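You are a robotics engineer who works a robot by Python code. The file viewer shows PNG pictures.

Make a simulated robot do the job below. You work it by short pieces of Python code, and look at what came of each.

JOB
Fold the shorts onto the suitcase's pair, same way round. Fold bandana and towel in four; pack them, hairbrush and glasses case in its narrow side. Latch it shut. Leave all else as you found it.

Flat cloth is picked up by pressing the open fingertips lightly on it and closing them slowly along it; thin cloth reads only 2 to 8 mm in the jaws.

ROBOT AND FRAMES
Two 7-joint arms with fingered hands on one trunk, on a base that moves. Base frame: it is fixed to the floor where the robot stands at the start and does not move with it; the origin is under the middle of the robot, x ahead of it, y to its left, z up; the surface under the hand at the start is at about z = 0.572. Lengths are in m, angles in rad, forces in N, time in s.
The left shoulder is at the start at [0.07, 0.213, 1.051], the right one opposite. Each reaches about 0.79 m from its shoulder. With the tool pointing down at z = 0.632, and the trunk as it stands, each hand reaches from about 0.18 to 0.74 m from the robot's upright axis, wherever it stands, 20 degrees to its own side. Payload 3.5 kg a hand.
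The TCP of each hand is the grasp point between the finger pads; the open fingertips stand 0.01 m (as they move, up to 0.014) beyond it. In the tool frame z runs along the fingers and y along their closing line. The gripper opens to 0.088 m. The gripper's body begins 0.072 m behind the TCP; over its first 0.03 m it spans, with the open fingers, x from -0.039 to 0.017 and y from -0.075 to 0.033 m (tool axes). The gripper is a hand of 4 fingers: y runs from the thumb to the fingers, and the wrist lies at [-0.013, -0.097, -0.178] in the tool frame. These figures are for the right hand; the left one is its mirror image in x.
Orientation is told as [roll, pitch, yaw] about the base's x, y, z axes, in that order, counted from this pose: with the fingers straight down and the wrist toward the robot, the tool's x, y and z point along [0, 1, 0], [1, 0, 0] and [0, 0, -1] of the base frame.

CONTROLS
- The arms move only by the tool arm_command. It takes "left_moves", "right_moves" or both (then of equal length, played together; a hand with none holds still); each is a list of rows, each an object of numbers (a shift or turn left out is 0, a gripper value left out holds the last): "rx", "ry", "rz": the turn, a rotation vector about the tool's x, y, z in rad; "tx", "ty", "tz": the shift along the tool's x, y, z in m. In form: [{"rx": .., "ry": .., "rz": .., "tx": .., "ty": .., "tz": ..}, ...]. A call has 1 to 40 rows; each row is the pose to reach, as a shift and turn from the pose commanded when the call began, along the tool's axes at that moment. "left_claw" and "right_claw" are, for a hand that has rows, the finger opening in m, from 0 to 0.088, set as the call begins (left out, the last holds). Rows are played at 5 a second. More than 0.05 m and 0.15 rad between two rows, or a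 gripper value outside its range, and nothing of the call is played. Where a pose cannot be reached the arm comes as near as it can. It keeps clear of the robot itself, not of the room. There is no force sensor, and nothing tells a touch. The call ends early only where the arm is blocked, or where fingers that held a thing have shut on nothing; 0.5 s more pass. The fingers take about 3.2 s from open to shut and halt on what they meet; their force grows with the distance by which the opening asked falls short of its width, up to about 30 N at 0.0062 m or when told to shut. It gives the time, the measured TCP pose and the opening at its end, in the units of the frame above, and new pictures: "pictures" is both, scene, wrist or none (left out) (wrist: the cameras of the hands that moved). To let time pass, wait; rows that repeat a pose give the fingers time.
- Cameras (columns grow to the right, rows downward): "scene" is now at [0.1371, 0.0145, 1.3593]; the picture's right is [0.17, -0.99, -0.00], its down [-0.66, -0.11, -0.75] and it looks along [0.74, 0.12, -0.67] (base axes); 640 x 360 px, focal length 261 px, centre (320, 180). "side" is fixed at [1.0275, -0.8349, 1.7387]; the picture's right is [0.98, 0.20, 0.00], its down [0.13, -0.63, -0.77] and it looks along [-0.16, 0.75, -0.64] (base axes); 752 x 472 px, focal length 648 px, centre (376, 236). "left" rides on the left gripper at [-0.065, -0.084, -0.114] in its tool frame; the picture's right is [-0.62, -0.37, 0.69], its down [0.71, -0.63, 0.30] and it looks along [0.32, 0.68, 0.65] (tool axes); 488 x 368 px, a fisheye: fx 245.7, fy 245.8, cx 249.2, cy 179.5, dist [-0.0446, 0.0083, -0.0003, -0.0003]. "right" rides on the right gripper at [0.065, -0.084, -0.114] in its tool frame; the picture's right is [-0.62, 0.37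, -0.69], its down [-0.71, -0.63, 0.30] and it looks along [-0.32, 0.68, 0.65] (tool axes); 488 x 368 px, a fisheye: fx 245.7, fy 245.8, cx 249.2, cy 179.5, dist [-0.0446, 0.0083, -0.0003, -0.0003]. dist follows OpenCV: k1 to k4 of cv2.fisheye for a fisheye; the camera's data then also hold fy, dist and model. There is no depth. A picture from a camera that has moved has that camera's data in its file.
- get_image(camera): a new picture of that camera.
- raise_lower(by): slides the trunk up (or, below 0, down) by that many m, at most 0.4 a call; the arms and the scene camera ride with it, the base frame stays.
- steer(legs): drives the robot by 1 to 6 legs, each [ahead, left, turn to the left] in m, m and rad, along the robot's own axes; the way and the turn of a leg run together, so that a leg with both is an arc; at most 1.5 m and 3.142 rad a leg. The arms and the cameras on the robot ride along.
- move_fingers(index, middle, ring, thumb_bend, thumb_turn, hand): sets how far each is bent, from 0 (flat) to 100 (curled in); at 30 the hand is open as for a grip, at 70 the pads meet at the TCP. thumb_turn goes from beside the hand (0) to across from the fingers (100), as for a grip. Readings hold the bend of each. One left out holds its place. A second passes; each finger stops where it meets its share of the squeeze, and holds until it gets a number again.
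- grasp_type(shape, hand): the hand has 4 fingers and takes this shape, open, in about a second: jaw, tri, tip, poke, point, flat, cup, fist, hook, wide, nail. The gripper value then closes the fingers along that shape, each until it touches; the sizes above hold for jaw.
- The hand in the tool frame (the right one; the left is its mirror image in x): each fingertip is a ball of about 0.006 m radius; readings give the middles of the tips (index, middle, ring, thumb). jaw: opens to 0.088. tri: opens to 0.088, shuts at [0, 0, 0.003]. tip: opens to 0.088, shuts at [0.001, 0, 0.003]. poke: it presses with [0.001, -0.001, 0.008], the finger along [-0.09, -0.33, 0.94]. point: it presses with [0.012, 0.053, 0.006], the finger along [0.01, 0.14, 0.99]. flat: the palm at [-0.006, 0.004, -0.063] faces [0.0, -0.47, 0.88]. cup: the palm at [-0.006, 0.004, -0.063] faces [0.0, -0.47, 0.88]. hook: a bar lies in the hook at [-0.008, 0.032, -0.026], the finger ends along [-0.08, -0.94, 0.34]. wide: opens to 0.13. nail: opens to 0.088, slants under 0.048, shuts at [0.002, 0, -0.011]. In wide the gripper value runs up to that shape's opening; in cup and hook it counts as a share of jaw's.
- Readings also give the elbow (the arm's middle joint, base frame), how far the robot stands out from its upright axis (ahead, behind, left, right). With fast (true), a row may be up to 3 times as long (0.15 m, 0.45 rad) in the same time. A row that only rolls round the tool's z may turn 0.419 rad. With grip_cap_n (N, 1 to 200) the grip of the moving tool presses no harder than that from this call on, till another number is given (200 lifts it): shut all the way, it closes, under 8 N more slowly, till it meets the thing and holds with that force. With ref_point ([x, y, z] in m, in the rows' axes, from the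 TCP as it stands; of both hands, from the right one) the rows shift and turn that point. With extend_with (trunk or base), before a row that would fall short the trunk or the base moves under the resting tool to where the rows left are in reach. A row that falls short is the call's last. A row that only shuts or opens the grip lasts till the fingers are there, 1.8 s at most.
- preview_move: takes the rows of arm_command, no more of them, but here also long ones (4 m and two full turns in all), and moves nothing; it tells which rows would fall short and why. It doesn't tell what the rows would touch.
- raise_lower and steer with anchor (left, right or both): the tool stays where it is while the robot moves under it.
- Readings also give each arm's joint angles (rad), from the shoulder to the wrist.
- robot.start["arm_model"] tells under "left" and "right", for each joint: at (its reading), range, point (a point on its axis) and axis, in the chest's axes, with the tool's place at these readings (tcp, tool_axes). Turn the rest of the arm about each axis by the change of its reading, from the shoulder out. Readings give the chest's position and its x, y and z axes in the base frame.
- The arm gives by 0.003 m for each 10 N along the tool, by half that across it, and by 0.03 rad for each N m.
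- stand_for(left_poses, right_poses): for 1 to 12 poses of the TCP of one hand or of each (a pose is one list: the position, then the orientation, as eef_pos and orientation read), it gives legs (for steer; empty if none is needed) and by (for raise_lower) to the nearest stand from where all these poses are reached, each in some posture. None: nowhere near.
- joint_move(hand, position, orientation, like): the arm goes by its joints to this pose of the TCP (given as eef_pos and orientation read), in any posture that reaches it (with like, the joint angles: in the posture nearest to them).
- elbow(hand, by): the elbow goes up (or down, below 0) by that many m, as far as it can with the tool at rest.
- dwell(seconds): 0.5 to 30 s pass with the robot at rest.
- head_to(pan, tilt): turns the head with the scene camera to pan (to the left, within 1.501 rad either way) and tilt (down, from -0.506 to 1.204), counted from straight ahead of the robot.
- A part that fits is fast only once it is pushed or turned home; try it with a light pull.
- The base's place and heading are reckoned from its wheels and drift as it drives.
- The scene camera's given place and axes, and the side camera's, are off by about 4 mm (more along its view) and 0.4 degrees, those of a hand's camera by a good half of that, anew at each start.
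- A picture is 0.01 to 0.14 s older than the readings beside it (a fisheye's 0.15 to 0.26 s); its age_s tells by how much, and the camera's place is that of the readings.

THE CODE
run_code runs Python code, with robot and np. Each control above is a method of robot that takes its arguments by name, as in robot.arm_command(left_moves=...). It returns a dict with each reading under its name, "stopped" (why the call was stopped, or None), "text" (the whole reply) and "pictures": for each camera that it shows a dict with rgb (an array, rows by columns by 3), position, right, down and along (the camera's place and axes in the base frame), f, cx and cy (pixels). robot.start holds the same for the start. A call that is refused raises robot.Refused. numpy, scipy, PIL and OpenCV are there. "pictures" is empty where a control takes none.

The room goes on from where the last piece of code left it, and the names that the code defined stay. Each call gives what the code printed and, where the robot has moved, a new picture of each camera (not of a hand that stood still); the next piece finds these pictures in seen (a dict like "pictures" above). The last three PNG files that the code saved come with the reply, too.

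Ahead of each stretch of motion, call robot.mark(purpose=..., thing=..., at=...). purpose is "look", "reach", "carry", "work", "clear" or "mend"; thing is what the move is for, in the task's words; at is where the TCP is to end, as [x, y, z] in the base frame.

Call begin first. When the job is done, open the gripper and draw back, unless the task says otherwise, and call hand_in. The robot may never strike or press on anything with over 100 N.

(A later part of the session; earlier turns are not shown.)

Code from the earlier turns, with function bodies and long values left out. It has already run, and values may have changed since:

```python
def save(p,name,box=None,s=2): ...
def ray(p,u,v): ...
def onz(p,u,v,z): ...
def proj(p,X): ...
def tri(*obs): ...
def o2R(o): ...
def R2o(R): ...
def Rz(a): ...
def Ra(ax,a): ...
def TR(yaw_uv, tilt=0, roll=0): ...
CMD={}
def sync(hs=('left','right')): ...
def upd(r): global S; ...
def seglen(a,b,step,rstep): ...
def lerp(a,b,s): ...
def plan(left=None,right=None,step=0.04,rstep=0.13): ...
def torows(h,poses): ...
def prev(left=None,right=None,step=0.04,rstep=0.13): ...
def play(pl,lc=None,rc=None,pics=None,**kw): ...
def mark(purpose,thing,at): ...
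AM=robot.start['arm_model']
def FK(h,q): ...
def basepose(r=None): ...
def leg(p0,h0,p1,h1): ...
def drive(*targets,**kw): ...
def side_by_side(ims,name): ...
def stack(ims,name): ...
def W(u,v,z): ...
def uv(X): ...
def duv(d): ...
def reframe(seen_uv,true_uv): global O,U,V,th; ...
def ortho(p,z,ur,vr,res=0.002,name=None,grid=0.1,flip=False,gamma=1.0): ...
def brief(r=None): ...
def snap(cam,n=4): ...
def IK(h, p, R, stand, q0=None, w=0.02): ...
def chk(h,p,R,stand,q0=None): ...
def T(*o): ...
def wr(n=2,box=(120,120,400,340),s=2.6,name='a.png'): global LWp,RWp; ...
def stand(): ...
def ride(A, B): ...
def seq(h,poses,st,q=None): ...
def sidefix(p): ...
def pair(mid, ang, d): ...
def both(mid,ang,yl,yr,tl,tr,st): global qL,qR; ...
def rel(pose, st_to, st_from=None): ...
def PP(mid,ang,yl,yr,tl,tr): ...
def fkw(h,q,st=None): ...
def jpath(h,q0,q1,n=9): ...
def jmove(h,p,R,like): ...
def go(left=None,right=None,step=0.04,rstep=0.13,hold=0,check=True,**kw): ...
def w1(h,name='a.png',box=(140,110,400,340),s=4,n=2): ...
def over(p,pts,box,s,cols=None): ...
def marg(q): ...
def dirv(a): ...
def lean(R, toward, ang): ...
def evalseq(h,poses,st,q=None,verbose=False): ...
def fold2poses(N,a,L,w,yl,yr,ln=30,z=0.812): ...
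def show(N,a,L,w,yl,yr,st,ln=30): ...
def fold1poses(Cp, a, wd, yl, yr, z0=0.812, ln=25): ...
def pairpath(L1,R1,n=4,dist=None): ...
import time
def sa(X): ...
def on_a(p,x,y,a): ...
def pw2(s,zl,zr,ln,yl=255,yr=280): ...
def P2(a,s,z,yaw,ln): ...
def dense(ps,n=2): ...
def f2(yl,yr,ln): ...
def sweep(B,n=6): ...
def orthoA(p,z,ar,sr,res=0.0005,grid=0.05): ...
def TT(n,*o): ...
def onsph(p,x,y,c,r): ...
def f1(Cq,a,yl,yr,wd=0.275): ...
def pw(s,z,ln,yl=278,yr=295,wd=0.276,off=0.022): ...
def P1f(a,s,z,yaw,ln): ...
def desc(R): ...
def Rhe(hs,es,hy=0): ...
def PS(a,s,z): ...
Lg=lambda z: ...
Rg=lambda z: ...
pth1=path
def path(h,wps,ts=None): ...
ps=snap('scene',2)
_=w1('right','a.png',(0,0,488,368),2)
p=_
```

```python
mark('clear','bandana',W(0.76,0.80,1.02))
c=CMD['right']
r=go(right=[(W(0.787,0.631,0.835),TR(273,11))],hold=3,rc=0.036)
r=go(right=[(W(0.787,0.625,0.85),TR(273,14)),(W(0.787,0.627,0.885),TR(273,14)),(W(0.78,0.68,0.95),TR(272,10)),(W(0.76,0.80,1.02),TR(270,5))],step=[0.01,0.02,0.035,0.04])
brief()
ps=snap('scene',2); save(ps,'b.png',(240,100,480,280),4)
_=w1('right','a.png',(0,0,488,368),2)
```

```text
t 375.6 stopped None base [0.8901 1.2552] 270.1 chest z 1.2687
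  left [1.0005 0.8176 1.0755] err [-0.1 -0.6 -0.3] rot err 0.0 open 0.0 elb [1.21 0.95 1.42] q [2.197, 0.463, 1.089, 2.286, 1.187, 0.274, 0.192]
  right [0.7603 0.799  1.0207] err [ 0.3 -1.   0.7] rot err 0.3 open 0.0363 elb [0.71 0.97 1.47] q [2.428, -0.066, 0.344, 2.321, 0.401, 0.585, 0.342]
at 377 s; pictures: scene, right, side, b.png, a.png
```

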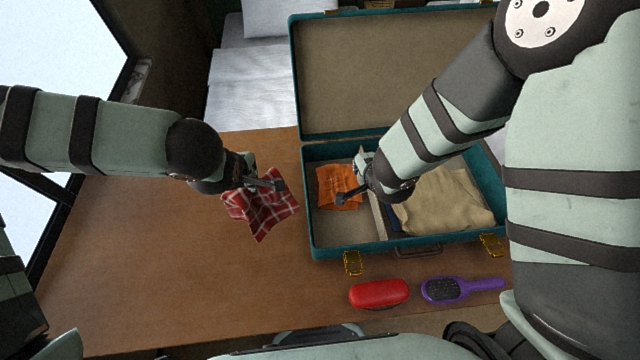

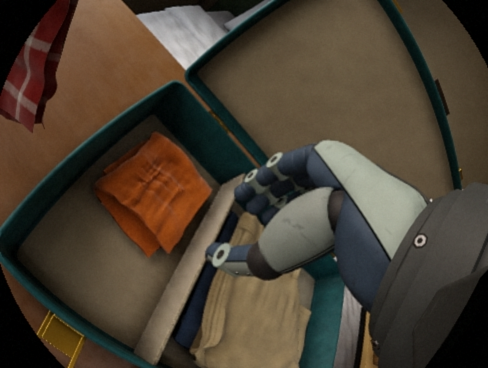

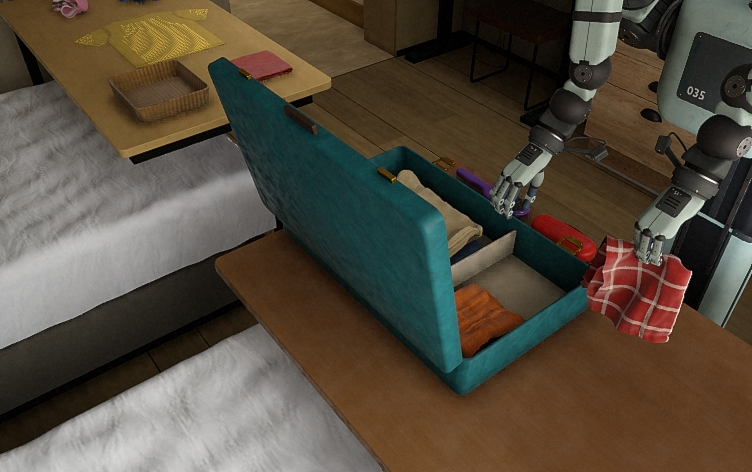

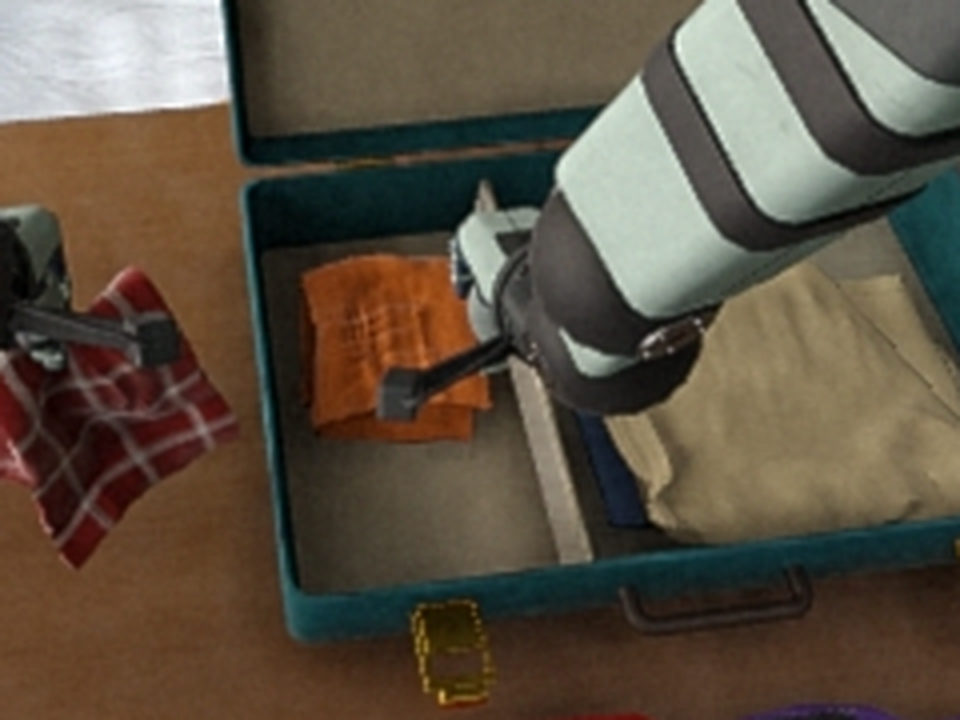

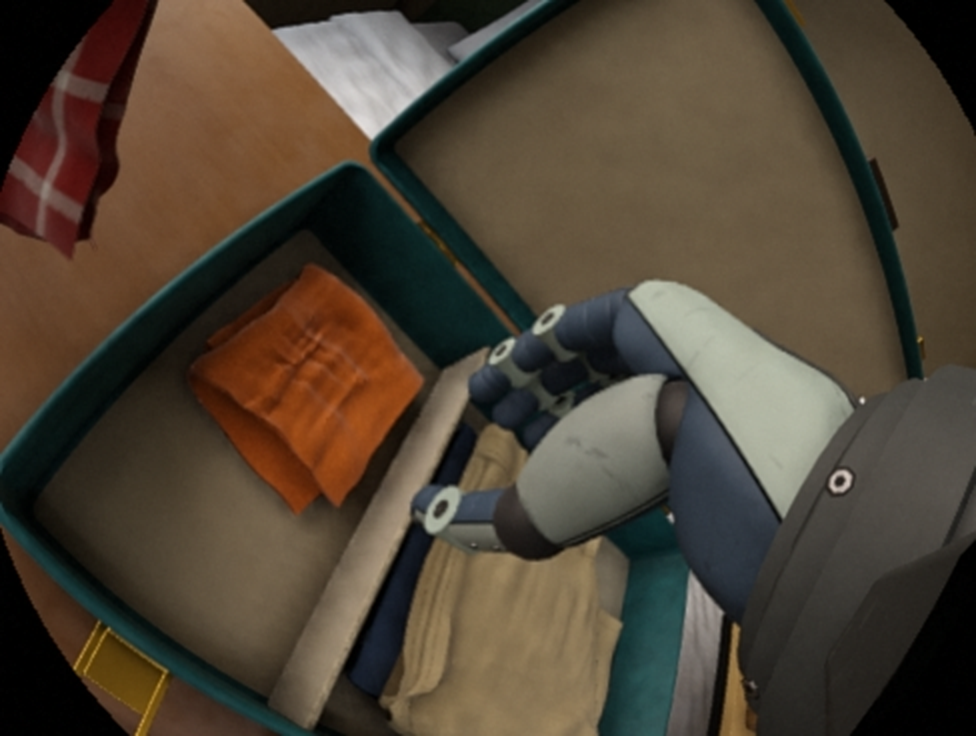

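```python
ps=snap('scene',4); pd=sidefix(snap('side',4)); pl_=snap('left',3)
save(ps,'a.png',(205,140,325,260),8); save(pd,'b.png',(570,215,710,355),7); save(pl_,'c.png',(190,100,430,330),4)
```

```text
at 377 s; pictures: a.png, b.png, c.png
```

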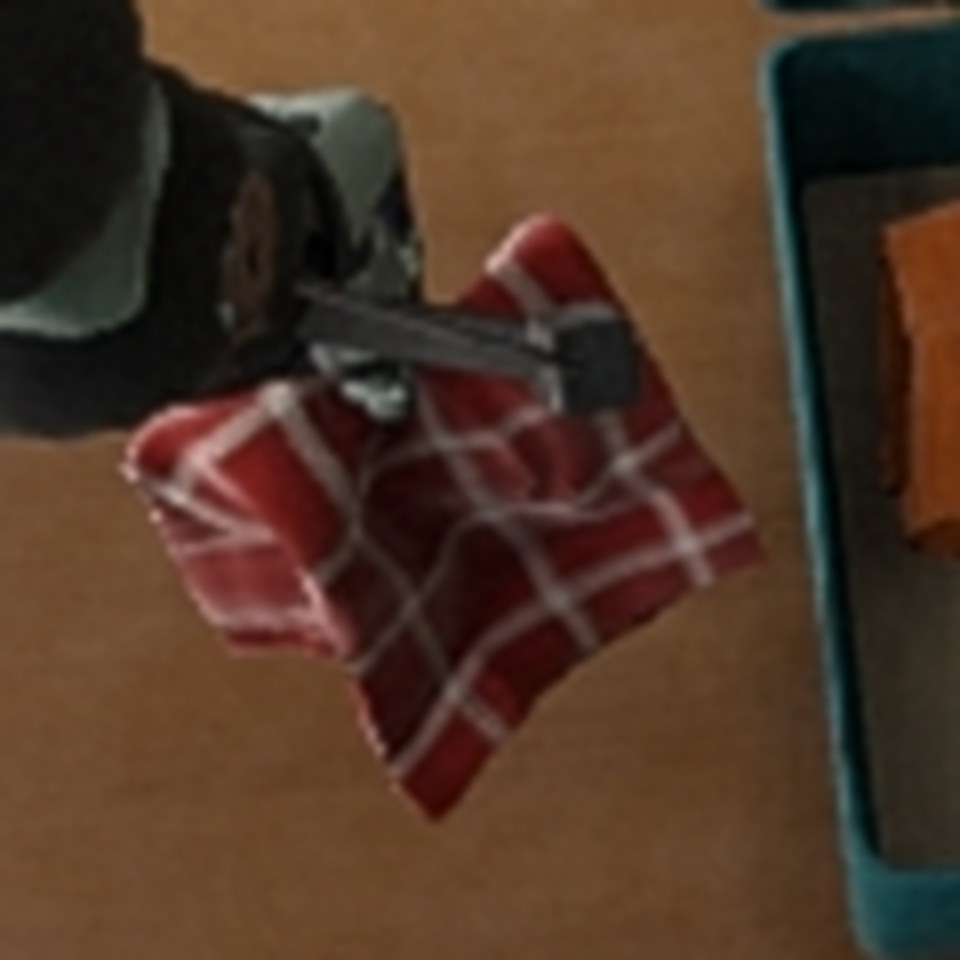

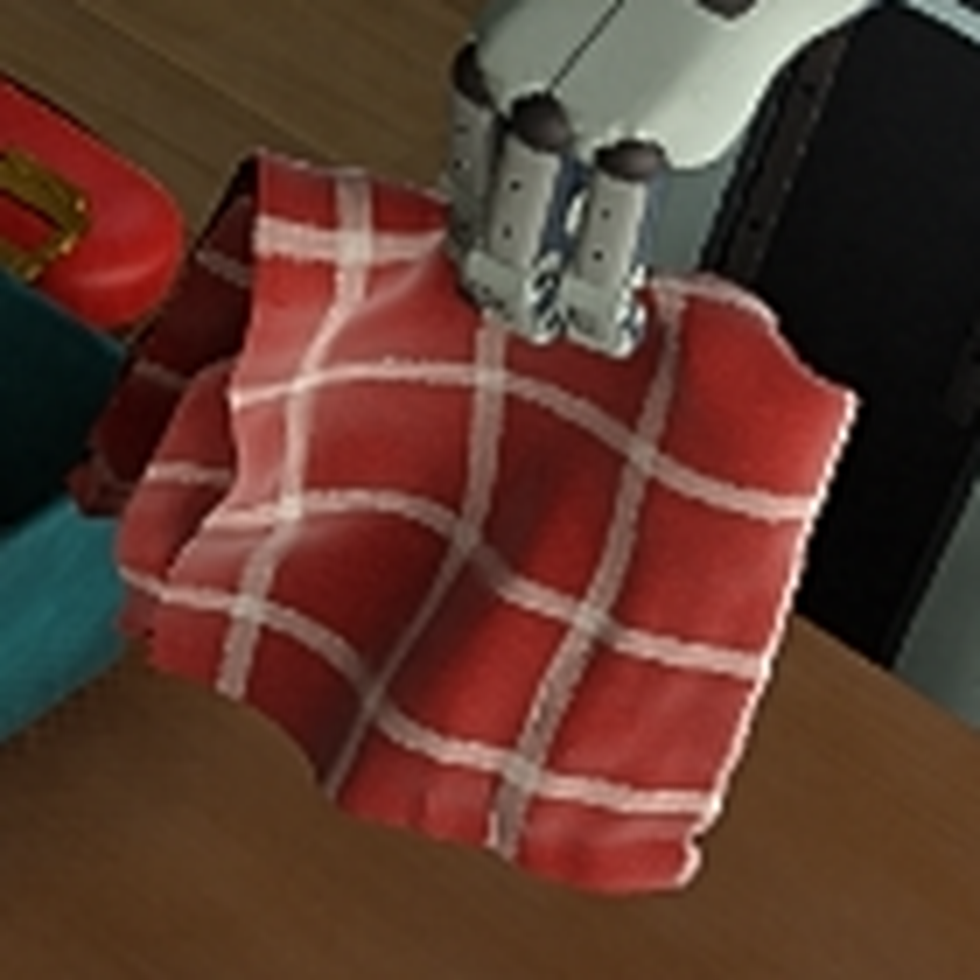

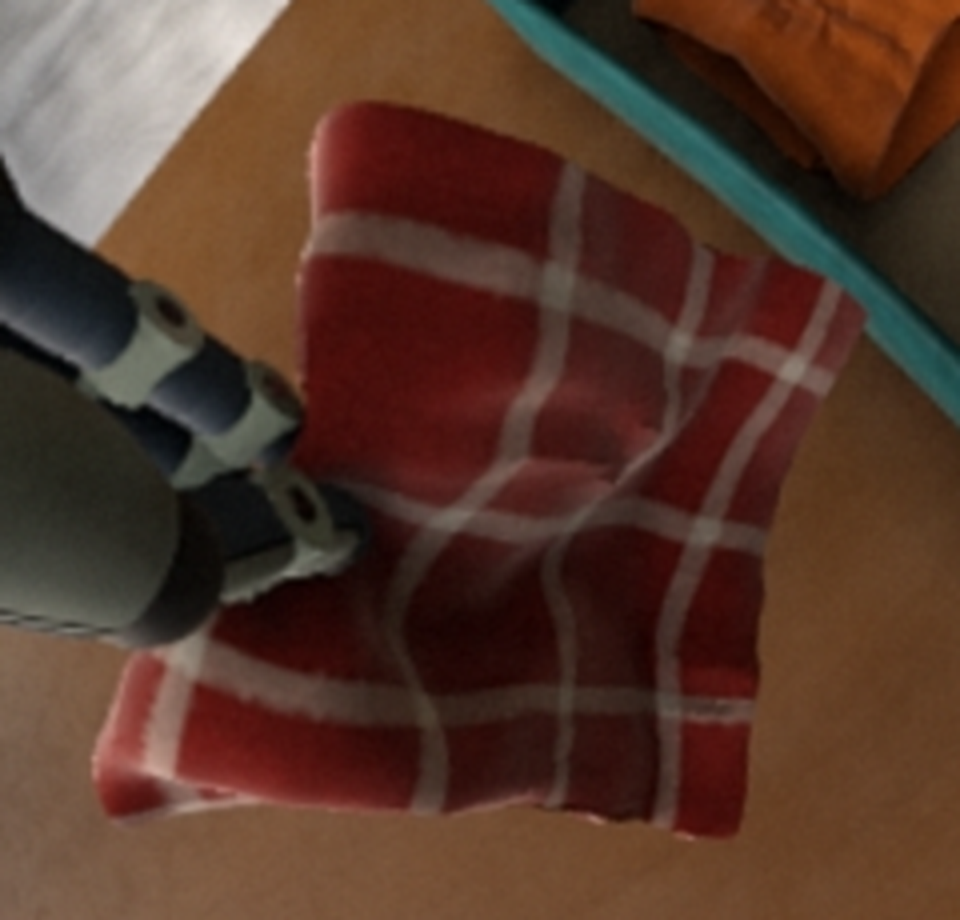

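```python
tc=np.array([1.0005,0.8176,1.0755])
for n,o in dict(sp_m=((ps,272.5,166.9),(pl_,275,126.3)),nb_m=((ps,301,209.8),(pl_,406.5,180)),nb_p=((ps,259.5,242.8),(pl_,374.5,309)),sp_p=((ps,220.6,198.1),(pl_,215,300)),
                sp_m2=((ps,272.5,166.9),(pd,607.1,236.7)),sp_p2=((ps,220.6,198.1),(pd,692.4,272.1)),fb_p=((ps,233.8,221.9),(pd,668.3,341.4)),nb_m2=((ps,301,209.8),(pd,580,285))).items():
    X,e=T(*o); print(n,(X-tc).round(3),np.round(e,4))
o=ortho(ps,0.82,(0.25,0.95),(0.85,1.15),0.0005,'c.png',0.05)
```

```text
sp_m [-0.049 -0.021  0.025] [0.0017 0.0017]
nb_m [-0.096  0.006 -0.138] [0.0009 0.0009]
nb_p [ 0.009  0.087 -0.127] [0.0021 0.0021]
sp_p [ 0.068  0.023 -0.004] [0.0042 0.0042]
sp_m2 [-0.055 -0.031  0.018] [0.01 0.01]
sp_p2 [ 0.059  0.026 -0.003] [0.0069 0.0069]
fb_p [ 0.071  0.018 -0.144] [0.0075 0.0075]
nb_m2 [-0.101  0.003 -0.139] [0.0048 0.0048]
at 377 s; pictures: c.png
```

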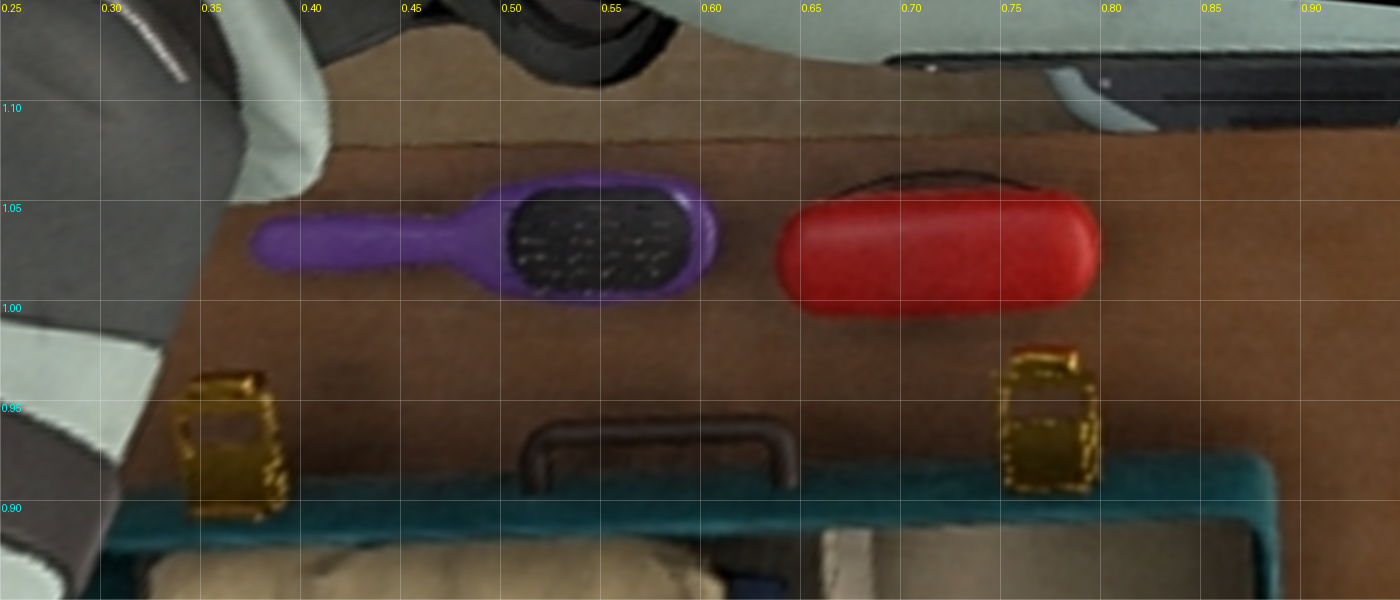

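```python
Lp=[(W(0.79,0.83,1.06),TR(248,0)),(W(0.79,0.865,0.97),TR(248,0)),(W(0.79,0.80,0.89),TR(250,3)),(W(0.79,0.735,0.845),TR(250,5))]
Bp=[(W(0.475,1.03,0.90),TR(271.5,-10)),(W(0.475,1.03,0.81),TR(271.5,-10)),(W(0.475,1.02,0.95),TR(275,-10)),(W(0.62,0.86,0.97),TR(320,-10)),(W(0.74,0.73,0.94),TR(361,-10)),(W(0.74,0.73,0.84),TR(361,-10))]
Cp=[(W(0.715,1.025,0.93),TR(272,0)),(W(0.715,1.025,0.815),TR(272,0)),(W(0.715,1.025,0.95),TR(272,0)),(W(0.77,0.86,0.96),TR(315,0)),(W(0.82,0.69,0.94),TR(361,5)),(W(0.82,0.69,0.845),TR(361,5))]
for st in [(0.66,1.32,270,1.269),(0.70,1.34,270,1.269),(0.74,1.34,270,1.269),(0.76,1.33,270,1.30),(0.78,1.32,265,1.30),(0.72,1.33,275,1.30),(0.72,1.35,270,1.30)]:
    print(st,[np.round(evalseq(h,P,st)[:2],3) for h,P in (('left',Lp),('right',Bp),('right',Cp))])
```

```text
(0.66, 1.32, 270, 1.269) [array([0.331, 0.   ]), array([0.02 , 0.033]), array([0.02 , 0.072])]
(0.7, 1.34, 270, 1.269) [array([0.437, 0.   ]), array([0.02 , 0.029]), array([0.02 , 0.074])]
(0.74, 1.34, 270, 1.269) [array([0.486, 0.   ]), array([0.02, 0.02]), array([0.02 , 0.063])]
(0.76, 1.33, 270, 1.3) [array([0.424, 0.   ]), array([0.055, 0.02 ]), array([0.02 , 0.062])]
(0.78, 1.32, 265, 1.3) [array([0.456, 0.   ]), array([0.095, 0.023]), array([0.02 , 0.066])]
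(0.72, 1.33, 275, 1.3) [array([0.426, 0.   ]), array([0.02 , 0.013]), array([0.02 , 0.057])]
(0.72, 1.35, 270, 1.3) [array([0.519, 0.   ]), array([0.065, 0.042]), array([0.02 , 0.087])]
at 377 s; pictures: none, as the robot has not moved
```

```python
print(np.array(AM['right']['range']).round(2))
for st in [(0.72,1.33,275,1.30),(0.66,1.30,275,1.30)]:
    print(st); evalseq('right',Bp,st,verbose=True); evalseq('right',Cp,st,verbose=True)
```

```text
[[-1.15  2.97]
 [-0.4   2.57]
 [-2.57  2.57]
 [ 0.03  2.51]
 [-1.47  1.47]
 [-2.01  2.01]
 [-3.    3.  ]]
(0.72, 1.33, 275, 1.3)
right [0.475 1.03  0.9  ] err 0.000 0.00 [ 1.81  1.22  0.27  2.43  0.12  0.96 -1.08] [0.25 1.1  1.3 ]
right [0.475 1.03  0.81 ] err 0.000 0.00 [ 1.37  0.95  0.34  2.13 -0.33  0.93 -1.19] [0.3  1.05 1.24]
right [0.475 1.02  0.95 ] err 0.010 0.03 [ 1.73  1.44  0.79  2.49  0.76  0.78 -0.87] [0.23 1.15 1.29]
right [0.62 0.86 0.97] err 0.000 0.00 [ 1.74  0.75  1.02  1.94  0.67  0.19 -1.26] [0.35 0.99 1.32]
right [0.74 0.73 0.94] err 0.000 0.00 [ 1.56 -0.02  0.67  0.7   0.28 -0.8  -1.71] [0.56 0.95 1.28]
right [0.74 0.73 0.84] err 0.009 0.04 [ 1.19 -0.15  0.46  0.2   0.   -0.89 -1.56] [0.59 0.98 1.17]
right [0.715 1.025 0.93 ] err 0.004 0.04 [ 1.7  -0.38  0.82  2.26  1.45  0.67  1.24] [0.67 0.98 1.32]
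right [0.715 1.025 0.815] err 0.000 0.00 [ 1.3  -0.38  0.57  1.84  1.36  0.91  1.04] [0.66 1.   1.2 ]
right [0.715 1.025 0.95 ] err 0.004 0.04 [ 1.78 -0.38  0.87  2.32  1.45  0.61  1.27] [0.67 0.99 1.34]
right [0.77 0.86 0.96] err 0.000 0.00 [ 1.99 -0.02  0.5   1.86  0.11  0.39 -0.58] [0.56 0.96 1.4 ]
right [0.82 0.69 0.94] err 0.018 0.08 [ 1.31 -0.17  0.72  0.2  -0.   -0.94 -1.57] [0.61 0.97 1.21]
right [0.82  0.69  0.845] err 0.041 0.16 [ 1.16 -0.17  0.76  0.2   0.   -0.75 -1.71] [0.61 0.99 1.17]
(0.66, 1.3, 275, 1.3)
right [0.475 1.03  0.9  ] err 0.005 0.00 [1.46 0.75 0.71 2.49 0.97 1.22 0.03] [0.29 0.97 1.25]
right [0.475 1.03  0.81 ] err 0.000 0.00 [ 1.45  0.1   0.06  2.2   0.06  1.21 -0.  ] [0.45 0.92 1.24]
right [0.475 1.02  0.95 ] err 0.033 0.08 [ 0.87  1.06  1.77  2.49  1.45  0.91 -0.27] [0.22 1.05 1.2 ]
right [0.62 0.86 0.97] err 0.000 0.00 [ 1.13  0.65  1.86  1.94  1.24  0.5  -1.28] [0.32 0.96 1.2 ]
right [0.74 0.73 0.94] err 0.000 0.00 [ 1.5  -0.11  0.99  0.64  0.68 -0.64 -1.97] [0.54 0.92 1.26]
right [0.74 0.73 0.84] err 0.006 0.03 [ 1.17 -0.26  0.41  0.2   0.02 -0.85 -1.46] [0.56 0.97 1.17]
right [0.715 1.025 0.93 ] err 0.013 0.12 [ 1.64 -0.38  0.98  2.13  1.45  0.6   1.07] [0.61 0.95 1.3 ]
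right [0.715 1.025 0.815] err 0.005 0.05 [ 1.17 -0.38  0.76  1.69  1.45  0.92  0.88] [0.6  0.98 1.18]
right [0.715 1.025 0.95 ] err 0.013 0.12 [ 1.72 -0.38  1.03  2.18  1.45  0.53  1.1 ] [0.61 0.96 1.33]
right [0.77 0.86 0.96] err 0.000 0.00 [ 1.93 -0.12  0.68  1.81  0.32  0.42 -0.46] [0.53 0.93 1.38]
right [0.82 0.69 0.94] err 0.016 0.07 [ 1.31 -0.28  0.69  0.2  -0.   -0.88 -1.48] [0.58 0.95 1.21]
right [0.82  0.69  0.845] err 0.039 0.15 [ 1.14 -0.27  0.72  0.2   0.   -0.69 -1.63] [0.57 0.97 1.16]
at 377 s; pictures: none, as the robot has not moved
```

```python
Bp=[(W(0.475,1.03,0.81),TR(271.5,5)),(W(0.475,1.02,0.90),TR(275,5)),(W(0.52,0.97,0.94),TR(290,5)),(W(0.66,0.86,0.95),TR(325,5)),(W(0.83,0.76,0.93),TR(361,5)),(W(0.83,0.76,0.84),TR(361,5))]
Cp=[(W(0.705,1.025,0.815),TR(272,5)),(W(0.705,1.025,0.92),TR(272,5)),(W(0.73,0.88,0.95),TR(225,5)),(W(0.752,0.74,0.93),TR(181,5)),(W(0.752,0.74,0.845),TR(181,5))]
res=[]
t0=time.time()
for u in (0.55,0.62,0.69,0.76):
  for v in (1.24,1.28,1.32):
    for hd in (260,270,280,290):
      for cz in (1.27,1.33):
        st=(u,v,hd,cz); e=[evalseq(h,P,st)[:2] for h,P in (('left',Lp),('right',Bp),('left',Cp))]
        res.append((max(x[1] for x in e)*10-min(x[0] for x in e),st,np.round(e,3).tolist()))
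res.sort(key=lambda x:x[0])
for x in res[:12]: print(round(x[0],3),x[1],x[2])
print(time.time()-t0)
```

```text
-0.061 (0.76, 1.28, 270, 1.33) [[0.39, 0.0], [0.129, 0.0], [0.063, 0.0]]
-0.018 (0.76, 1.24, 280, 1.33) [[0.209, 0.0], [0.02, 0.0], [0.055, 0.0]]
-0.007 (0.76, 1.32, 270, 1.27) [[0.446, 0.0], [0.049, 0.0], [0.02, 0.001]]
0.015 (0.69, 1.24, 270, 1.33) [[0.148, 0.0], [0.02, 0.001], [0.02, 0.004]]
0.039 (0.76, 1.24, 270, 1.33) [[0.25, 0.0], [0.063, 0.0], [0.02, 0.006]]
0.062 (0.62, 1.24, 280, 1.33) [[0.257, 0.0], [0.02, 0.008], [0.159, 0.0]]
0.077 (0.76, 1.32, 270, 1.33) [[0.4, 0.0], [0.162, 0.023], [0.15, 0.019]]
0.113 (0.62, 1.28, 280, 1.33) [[0.414, 0.0], [0.039, 0.015], [0.164, 0.01]]
0.119 (0.55, 1.24, 290, 1.33) [[0.431, 0.0], [0.02, 0.009], [0.127, 0.014]]
0.153 (0.76, 1.28, 270, 1.27) [[0.308, 0.0], [0.02, 0.017], [0.02, 0.015]]
0.155 (0.62, 1.24, 290, 1.33) [[0.41, 0.0], [0.02, 0.017], [0.165, 0.009]]
0.161 (0.76, 1.24, 260, 1.33) [[0.101, 0.0], [0.064, 0.0], [0.02, 0.018]]
31.993555784225464
at 377 s; pictures: none, as the robot has not moved
```

```python
res=[]
for u in (0.72,0.76,0.80):
  for v in (1.27,1.285,1.30):
    for hd in (268,272,276):
      for cz in (1.30,1.33,1.35):
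        st=(u,v,hd,cz); e=[evalseq(h,P,st)[:2] for h,P in (('right',Bp),('left',Cp))]
        res.append((max(x[1] for x in e)*10-min(x[0] for x in e),st,np.round(e,3).tolist()))
res.sort(key=lambda x:x[0])
for x in res[:8]: print(round(x[0],3),x[1],x[2])
st=res[0][1]
for h,P in (('left',Lp),('right',Bp),('left',Cp)): evalseq(h,P,st,verbose=True)
sweep(st[:3],3)
```

```text
-0.1 (0.76, 1.27, 272, 1.35) [[0.153, 0.0], [0.105, 0.001]]
-0.079 (0.76, 1.285, 272, 1.33) [[0.127, 0.0], [0.09, 0.001]]
-0.074 (0.8, 1.27, 268, 1.35) [[0.237, 0.0], [0.076, 0.0]]
-0.055 (0.76, 1.27, 272, 1.33) [[0.101, 0.0], [0.057, 0.0]]
-0.055 (0.8, 1.285, 268, 1.33) [[0.2, 0.0], [0.057, 0.0]]
-0.054 (0.8, 1.27, 272, 1.33) [[0.155, 0.0], [0.057, 0.0]]
-0.048 (0.76, 1.3, 272, 1.3) [[0.065, 0.0], [0.051, 0.0]]
-0.043 (0.8, 1.285, 268, 1.35) [[0.169, 0.006], [0.105, 0.006]]
left [0.79 0.83 1.06] err 0.000 0.00 [ 2.02  0.17  0.83  2.1   0.66  0.54 -0.22] [1.01 0.93 1.46]
left [0.79  0.865 0.97 ] err 0.000 0.00 [ 1.77  0.08  0.71  2.05  0.56  0.79 -0.26] [0.99 0.91 1.39]
left [0.79 0.8  0.89] err 0.000 0.00 [ 1.56  0.    0.53  1.64  0.24  0.71 -0.47] [0.97 0.91 1.32]
left [0.79  0.735 0.845] err 0.000 0.00 [ 1.39 -0.06  0.46  1.22  0.1   0.5  -0.56] [0.96 0.92 1.27]
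right [0.475 1.03  0.81 ] err 0.000 0.00 [ 0.68  0.91  0.51  1.81 -1.31  0.75 -1.9 ] [0.33 1.08 1.18]
right [0.475 1.02  0.9  ] err 0.000 0.00 [ 0.91  1.19  0.43  2.22 -1.27  0.64 -2.19] [0.28 1.1  1.26]
right [0.52 0.97 0.94] err 0.000 0.00 [ 1.31  1.33  0.43  2.34 -0.69  0.63 -2.13] [0.27 1.1  1.3 ]
right [0.66 0.86 0.95] err 0.000 0.00 [ 1.61  0.77  0.64  2.03 -0.07  0.36 -1.67] [0.37 0.96 1.34]
right [0.83 0.76 0.93] err 0.000 0.00 [ 1.46  0.06  0.74  1.07 -0.   -0.45 -1.68] [0.56 0.9  1.3 ]
right [0.83 0.76 0.84] err 0.000 0.00 [ 1.11 -0.09  0.72  0.52 -0.05 -0.64 -1.76] [0.6  0.94 1.2 ]
left [0.705 1.025 0.815] err 0.000 0.00 [ 0.69 -0.03  1.03  1.56  0.47  1.61 -0.56] [0.95 1.03 1.11]
left [0.705 1.025 0.92 ] err 0.000 0.00 [ 0.61  0.11  1.33  1.95  0.45  1.9  -0.9 ] [0.99 1.04 1.1 ]
left [0.73 0.88 0.95] err 0.000 0.00 [ 1.08  0.47  1.37  1.94  0.43  0.82 -1.54] [1.09 0.97 1.22]
left [0.752 0.74  0.93 ] err 0.000 0.00 [ 1.34  0.15  1.08  0.94  0.38 -0.54 -2.07] [1.   0.92 1.27]
left [0.752 0.74  0.845] err 0.000 0.00 [ 1.05 -0.12  0.84  0.27  0.1  -0.84 -1.96] [0.93 0.96 1.19]
[0.89 1.26] [1.   0.82 1.08] [0.76 0.8  1.02] [1.21 0.95 1.42] [0.71 0.97 1.47]
[0.85 1.26] [0.96 0.82 1.08] [0.72 0.8  1.02] [1.17 0.96 1.42] [0.67 0.97 1.47]
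[0.8  1.27] [0.92 0.83 1.08] [0.68 0.81 1.02] [1.13 0.97 1.42] [0.63 0.98 1.47]
[0.76 1.27] [0.88 0.84 1.08] [0.65 0.81 1.02] [1.09 0.98 1.42] [0.59 0.98 1.47]
at 377 s; pictures: none, as the robot has not moved
```

```python
mark('carry','towel',W(0.885,0.845,1.076))
r=drive((0.76,1.28,272))
ps=snap('scene',4)
o=ortho(ps,0.892,(0.2,1.05),(0.45,1.15),0.001,'c.png',0.05)
```

```text
[[-0.027 -0.13   0.033]]
t 379.4 stopped None base [0.7613 1.2749] 272.2 chest z 1.2689
  left [0.8848 0.8467 1.0759] err [0. 0. 0.] rot err 0.0 open 0.0 elb [1.09 0.99 1.42] q [2.199, 0.461, 1.091, 2.288, 1.189, 0.274, 0.194]
  right [0.6454 0.8202 1.0204] err [0. 0. 0.] rot err 0.0 open 0.0363 elb [0.59 0.99 1.47] q [2.428, -0.068, 0.346, 2.321, 0.403, 0.583, 0.344]
at 380 s; pictures: scene, right, left, side, c.png
```

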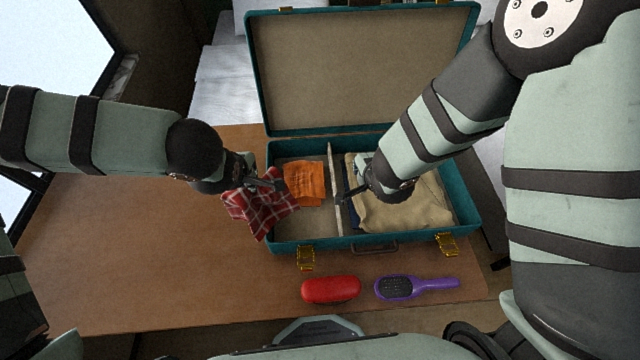

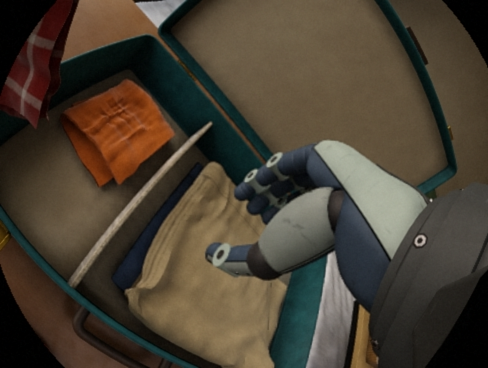

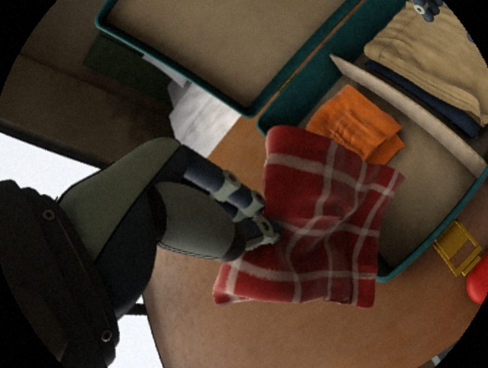

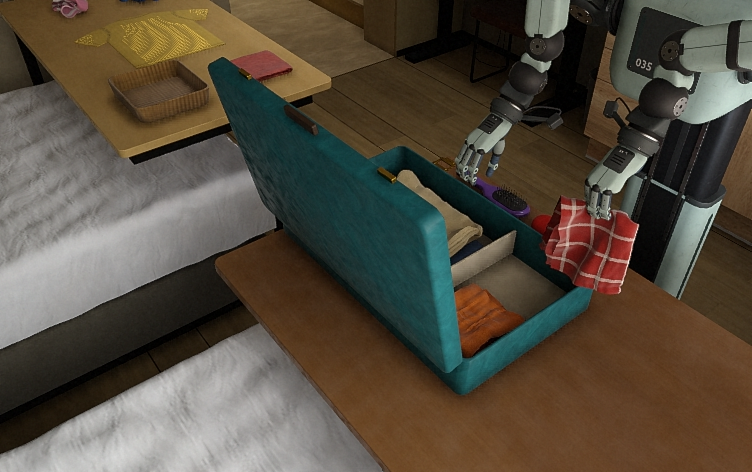

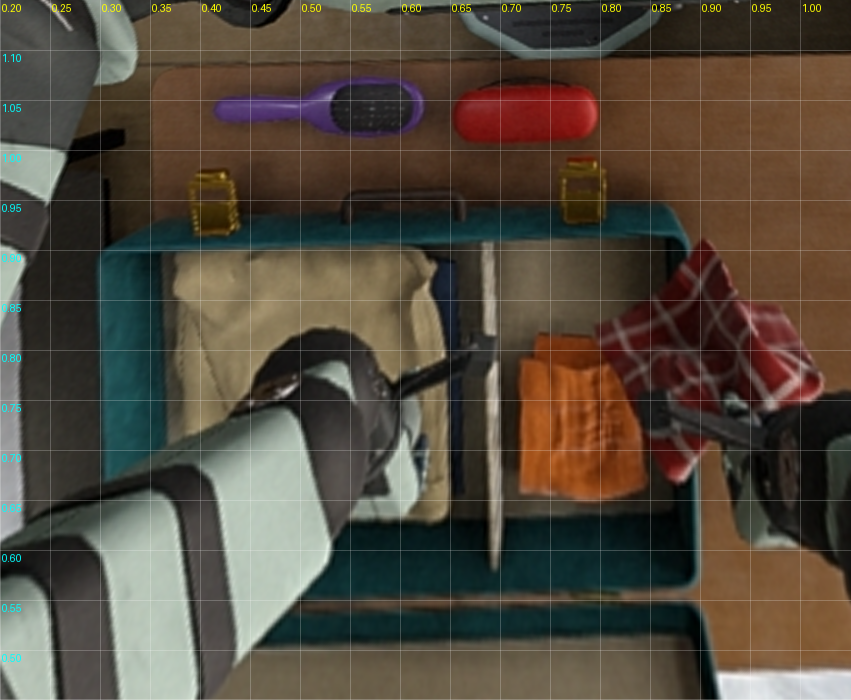

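```python
mark('carry','towel',W(0.788,0.735,0.845))
Lw=[(W(0.80,0.82,1.065),TR(250,-2)),(W(0.788,0.82,1.04),TR(248,-1)),(W(0.788,0.825,1.005),TR(248,0)),(W(0.788,0.86,0.975),TR(248,0))]
Rw=[(W(0.55,0.87,1.0),TR(272,5)),(W(0.52,0.89,0.99),TR(272,5)),(W(0.50,0.91,0.98),TR(272,5)),(W(0.48,0.935,0.97),TR(272,5))]
r=go(left=Lw,right=Rw,step=[0.028,0.02,0.02,0.02],rc=0.056)
brief()
ps=snap('scene',2); save(ps,'b.png',(200,120,440,300),4)
_=w1('left','a.png',(0,0,488,368),2)
```

```text
Traceback (most recent call last):
  File "code170", line 4, in <module>
    r=go(left=Lw,right=Rw,step=[0.028,0.02,0.02,0.02],rc=0.056)
  File "code69", line 7, in go
    if 'fall short' in t: raise RuntimeError(t.split('\nleft fingertips')[0].split('\nright fingertips')[0])
                          ^^^^^^^^^^^^^^^^^^^^^^^^^^^^^^^^^^^^^^^^^^^^^^^^^^^^^^^^^^^^^^^^^^^^^^^^^^^^^^^^^^
RuntimeError: right hand would fall short: row 5, 6, 7, 8, 9, 10, 11 (row 5: joint 4 at its end (1 is at the shoulder); short by 0.008 m and 0.0 rad; the last pose is in reach with the trunk moved by -0.45 m; with extend_with the robot looks for a place from which the rows are in reach)
at 380 s; pictures: scene, side
```

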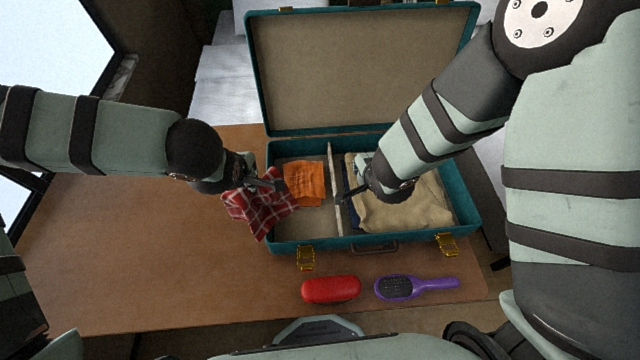

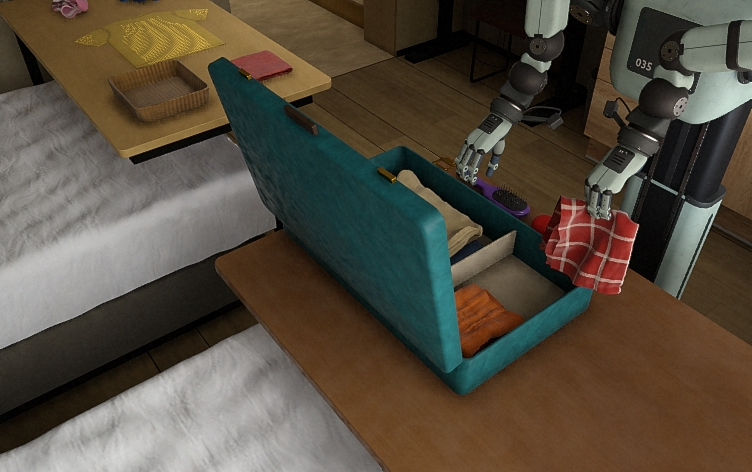

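```python
mark('carry','towel',W(0.788,0.735,0.845))
Rw=[(W(0.56,0.84,0.99),TR(272,0)),(W(0.53,0.85,0.975),TR(272,-2)),(W(0.505,0.865,0.96),TR(272,-4)),(W(0.48,0.885,0.945),TR(272,-5))]
r=go(left=Lw,right=Rw,step=[0.028,0.02,0.02,0.02],rc=0.056)
brief()
ps=snap('scene',2); save(ps,'b.png',(200,120,440,300),4)
_=w1('left','a.png',(0,0,488,368),2)
```

```text
t 383.3 stopped None base [0.7613 1.2749] 272.2 chest z 1.2691
  left [0.7883 0.8593 0.9752] err [ 0.3 -0.7  0.2] rot err 0.3 open 0.0 elb [1.04 0.93 1.34] q [1.881, 0.25, 1.011, 2.161, 0.89, 0.639, -0.204]
  right [0.4794 0.8846 0.9446] err [-0.6 -0.4 -0.4] rot err 0.2 open 0.0546 elb [0.39 1.   1.42] q [2.325, 0.569, -0.18, 2.342, -0.091, 0.606, -0.641]
at 384 s; pictures: scene, right, left, side, b.png, a.png
```

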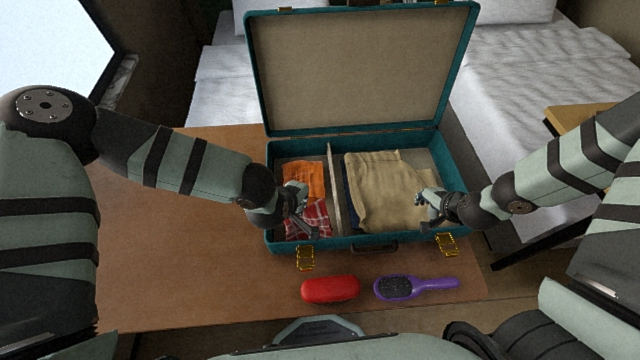

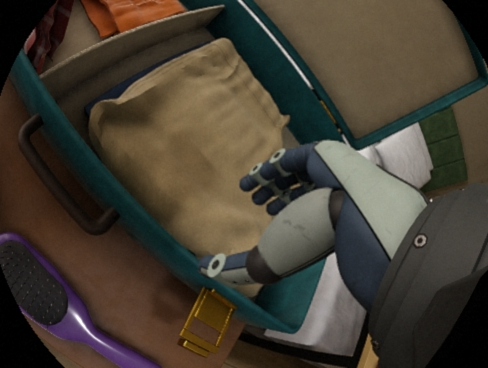

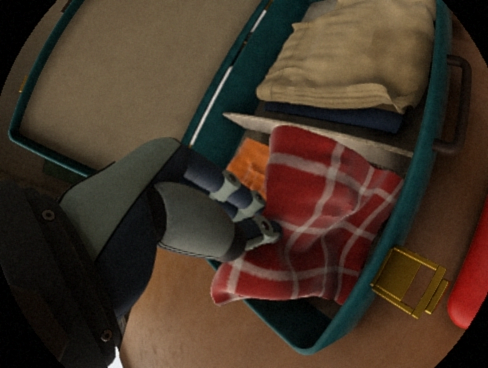

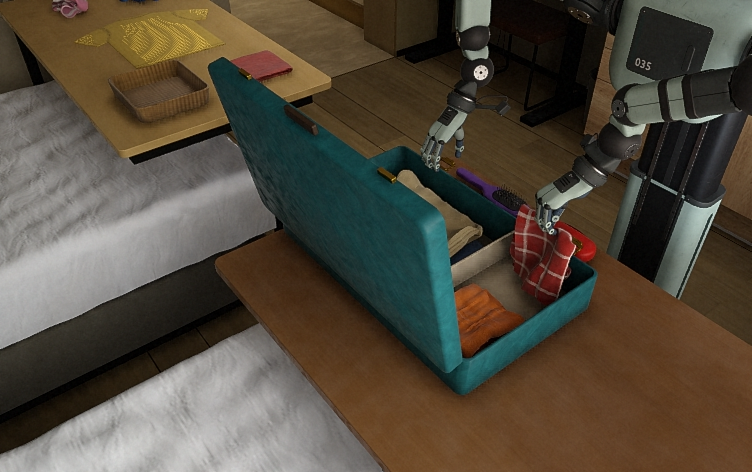

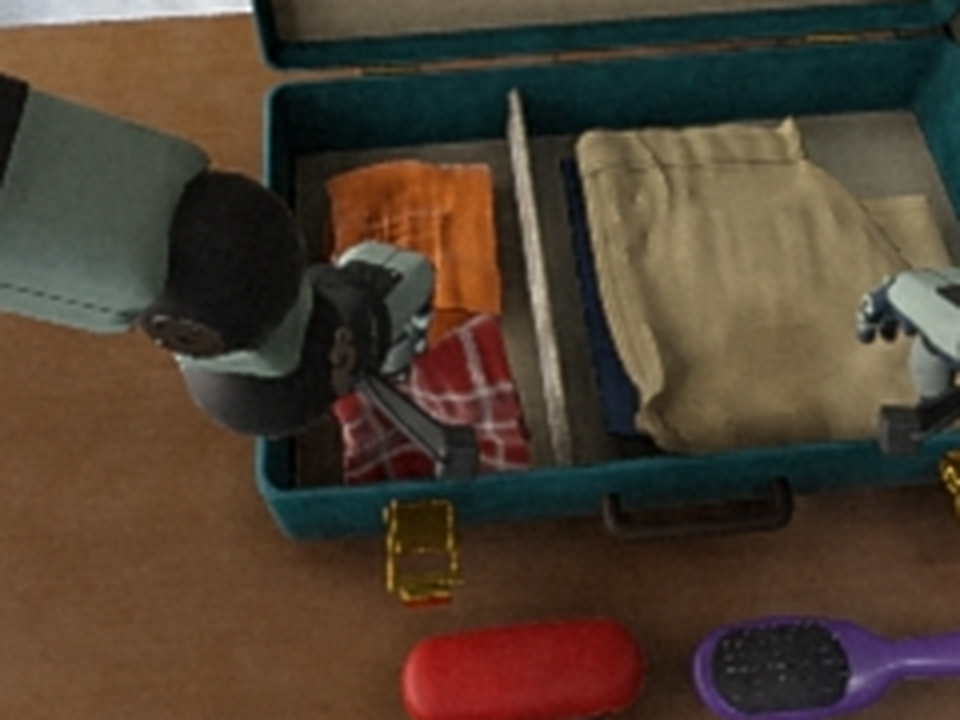

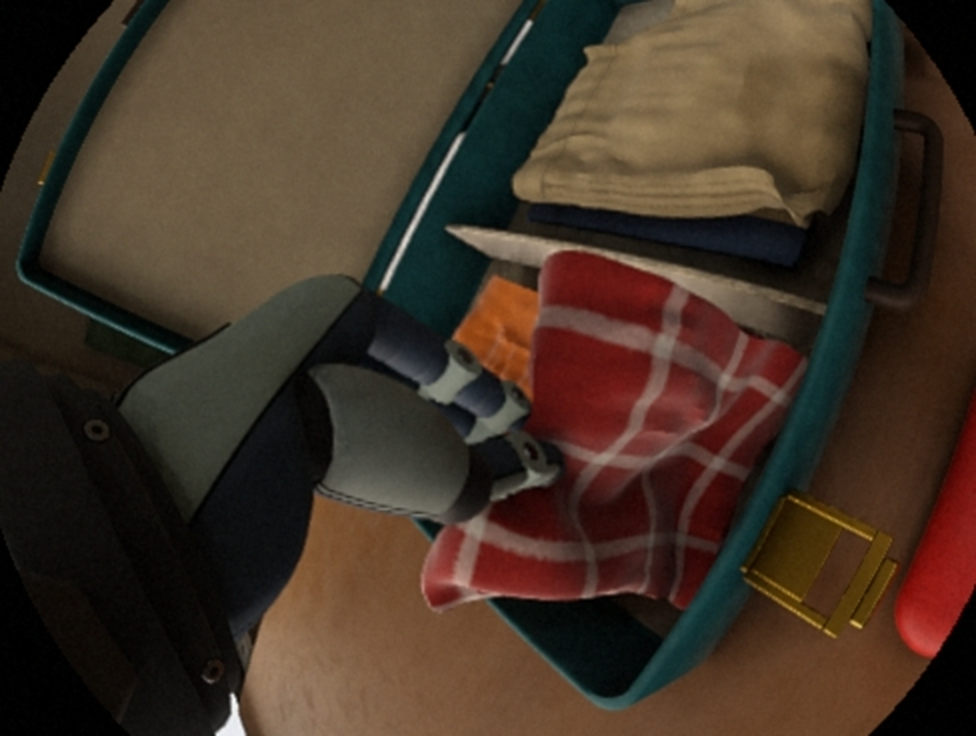

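```python
Lw=[(W(0.789,0.85,0.953),TR(248,1)),(W(0.789,0.81,0.937),TR(248,3)),(W(0.789,0.775,0.91),TR(249,5)),(W(0.789,0.748,0.878),TR(250,7))]
r=go(left=Lw,step=0.022)
brief()
ps=snap('scene',2); save(ps,'b.png',(200,120,440,300),4)
_=w1('left','a.png',(0,0,488,368),2)
```

```text
t 386.3 stopped None base [0.7613 1.2749] 272.2 chest z 1.2691
  left [0.7895 0.7477 0.8783] err [ 0.5 -0.3  0.3] rot err 0.4 open 0.0 elb [1.03 0.92 1.26] q [1.592, 0.23, 0.841, 1.637, 0.36, 0.653, -0.744]
  right [0.48   0.8844 0.945 ] err [ 0.  -0.6  0. ] rot err 0.2 open 0.0546 elb [0.39 1.   1.42] q [2.327, 0.567, -0.18, 2.344, -0.091, 0.607, -0.639]
at 387 s; pictures: scene, left, side, b.png, a.png
```

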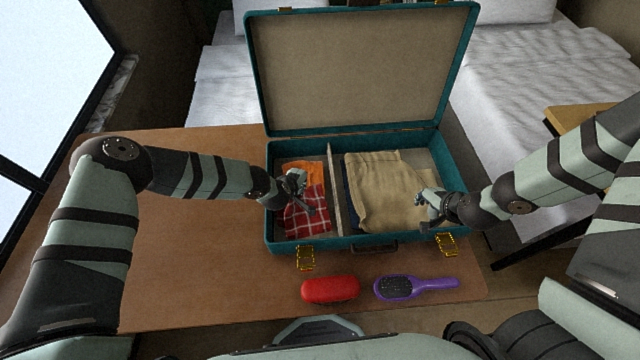

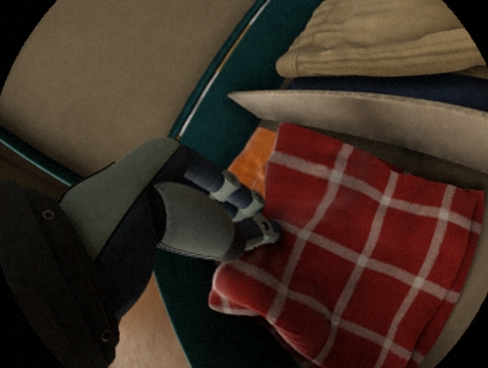

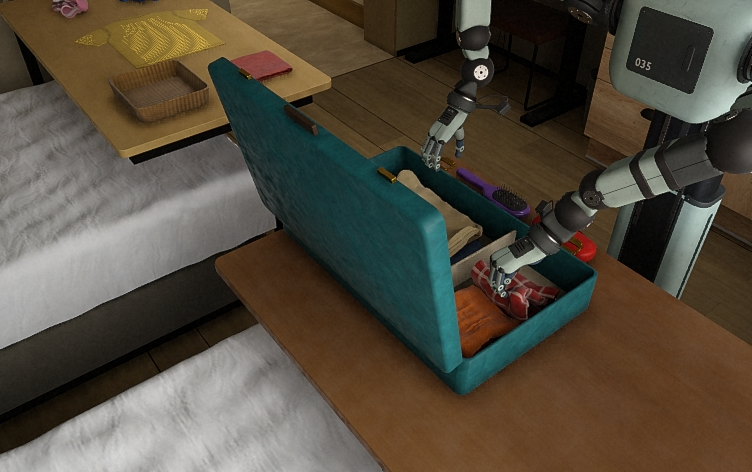

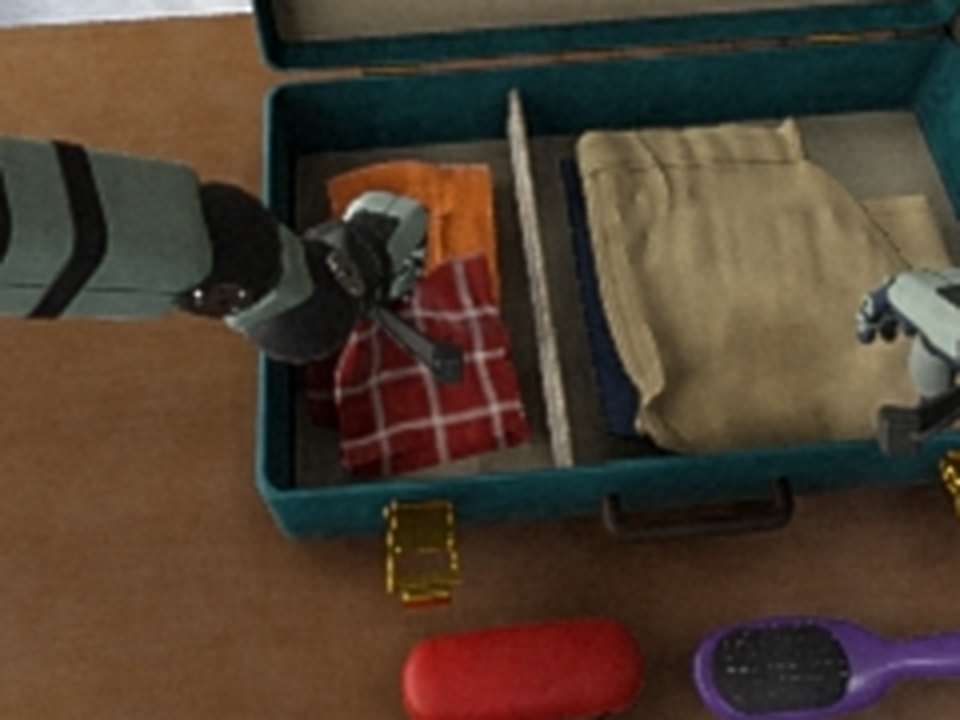

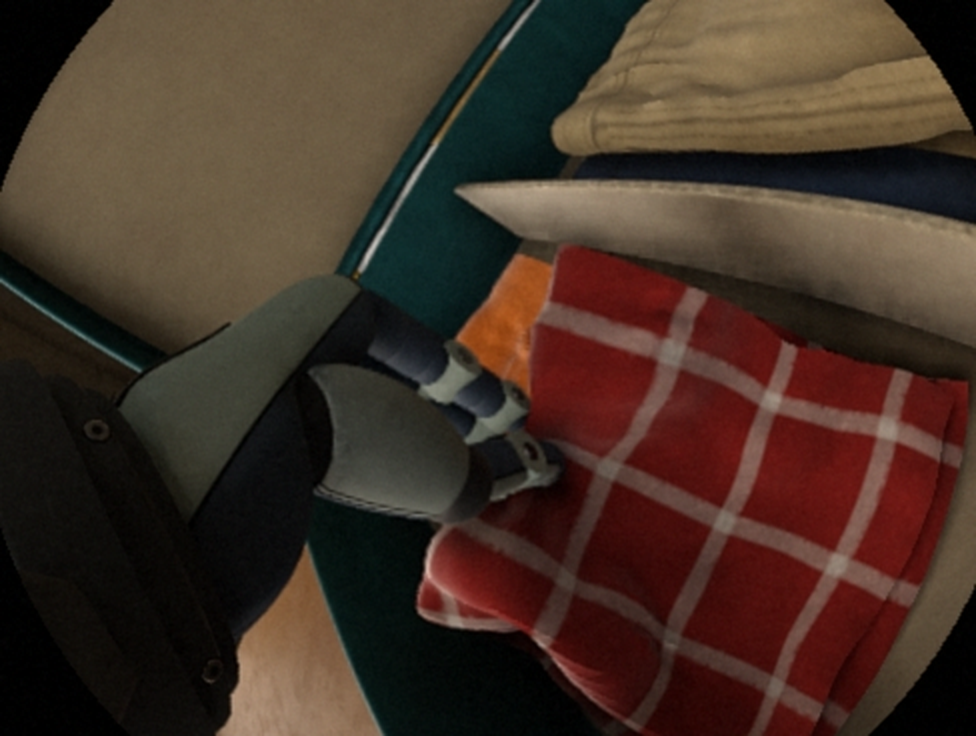

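```python
pd=sidefix(snap('side',4)); save(pd,'a.png',(450,235,600,365),7)
ps=snap('scene',4); o=ortho(ps,0.81,(0.6,0.95),(0.52,0.95),0.0005,'c.png',0.05,gamma=0.7)
save((255*(_['rgb']/255.)**0.55).astype('u1'),'b.png',(150,100,488,368),3)
```

```text
at 387 s; pictures: a.png, c.png, b.png
```

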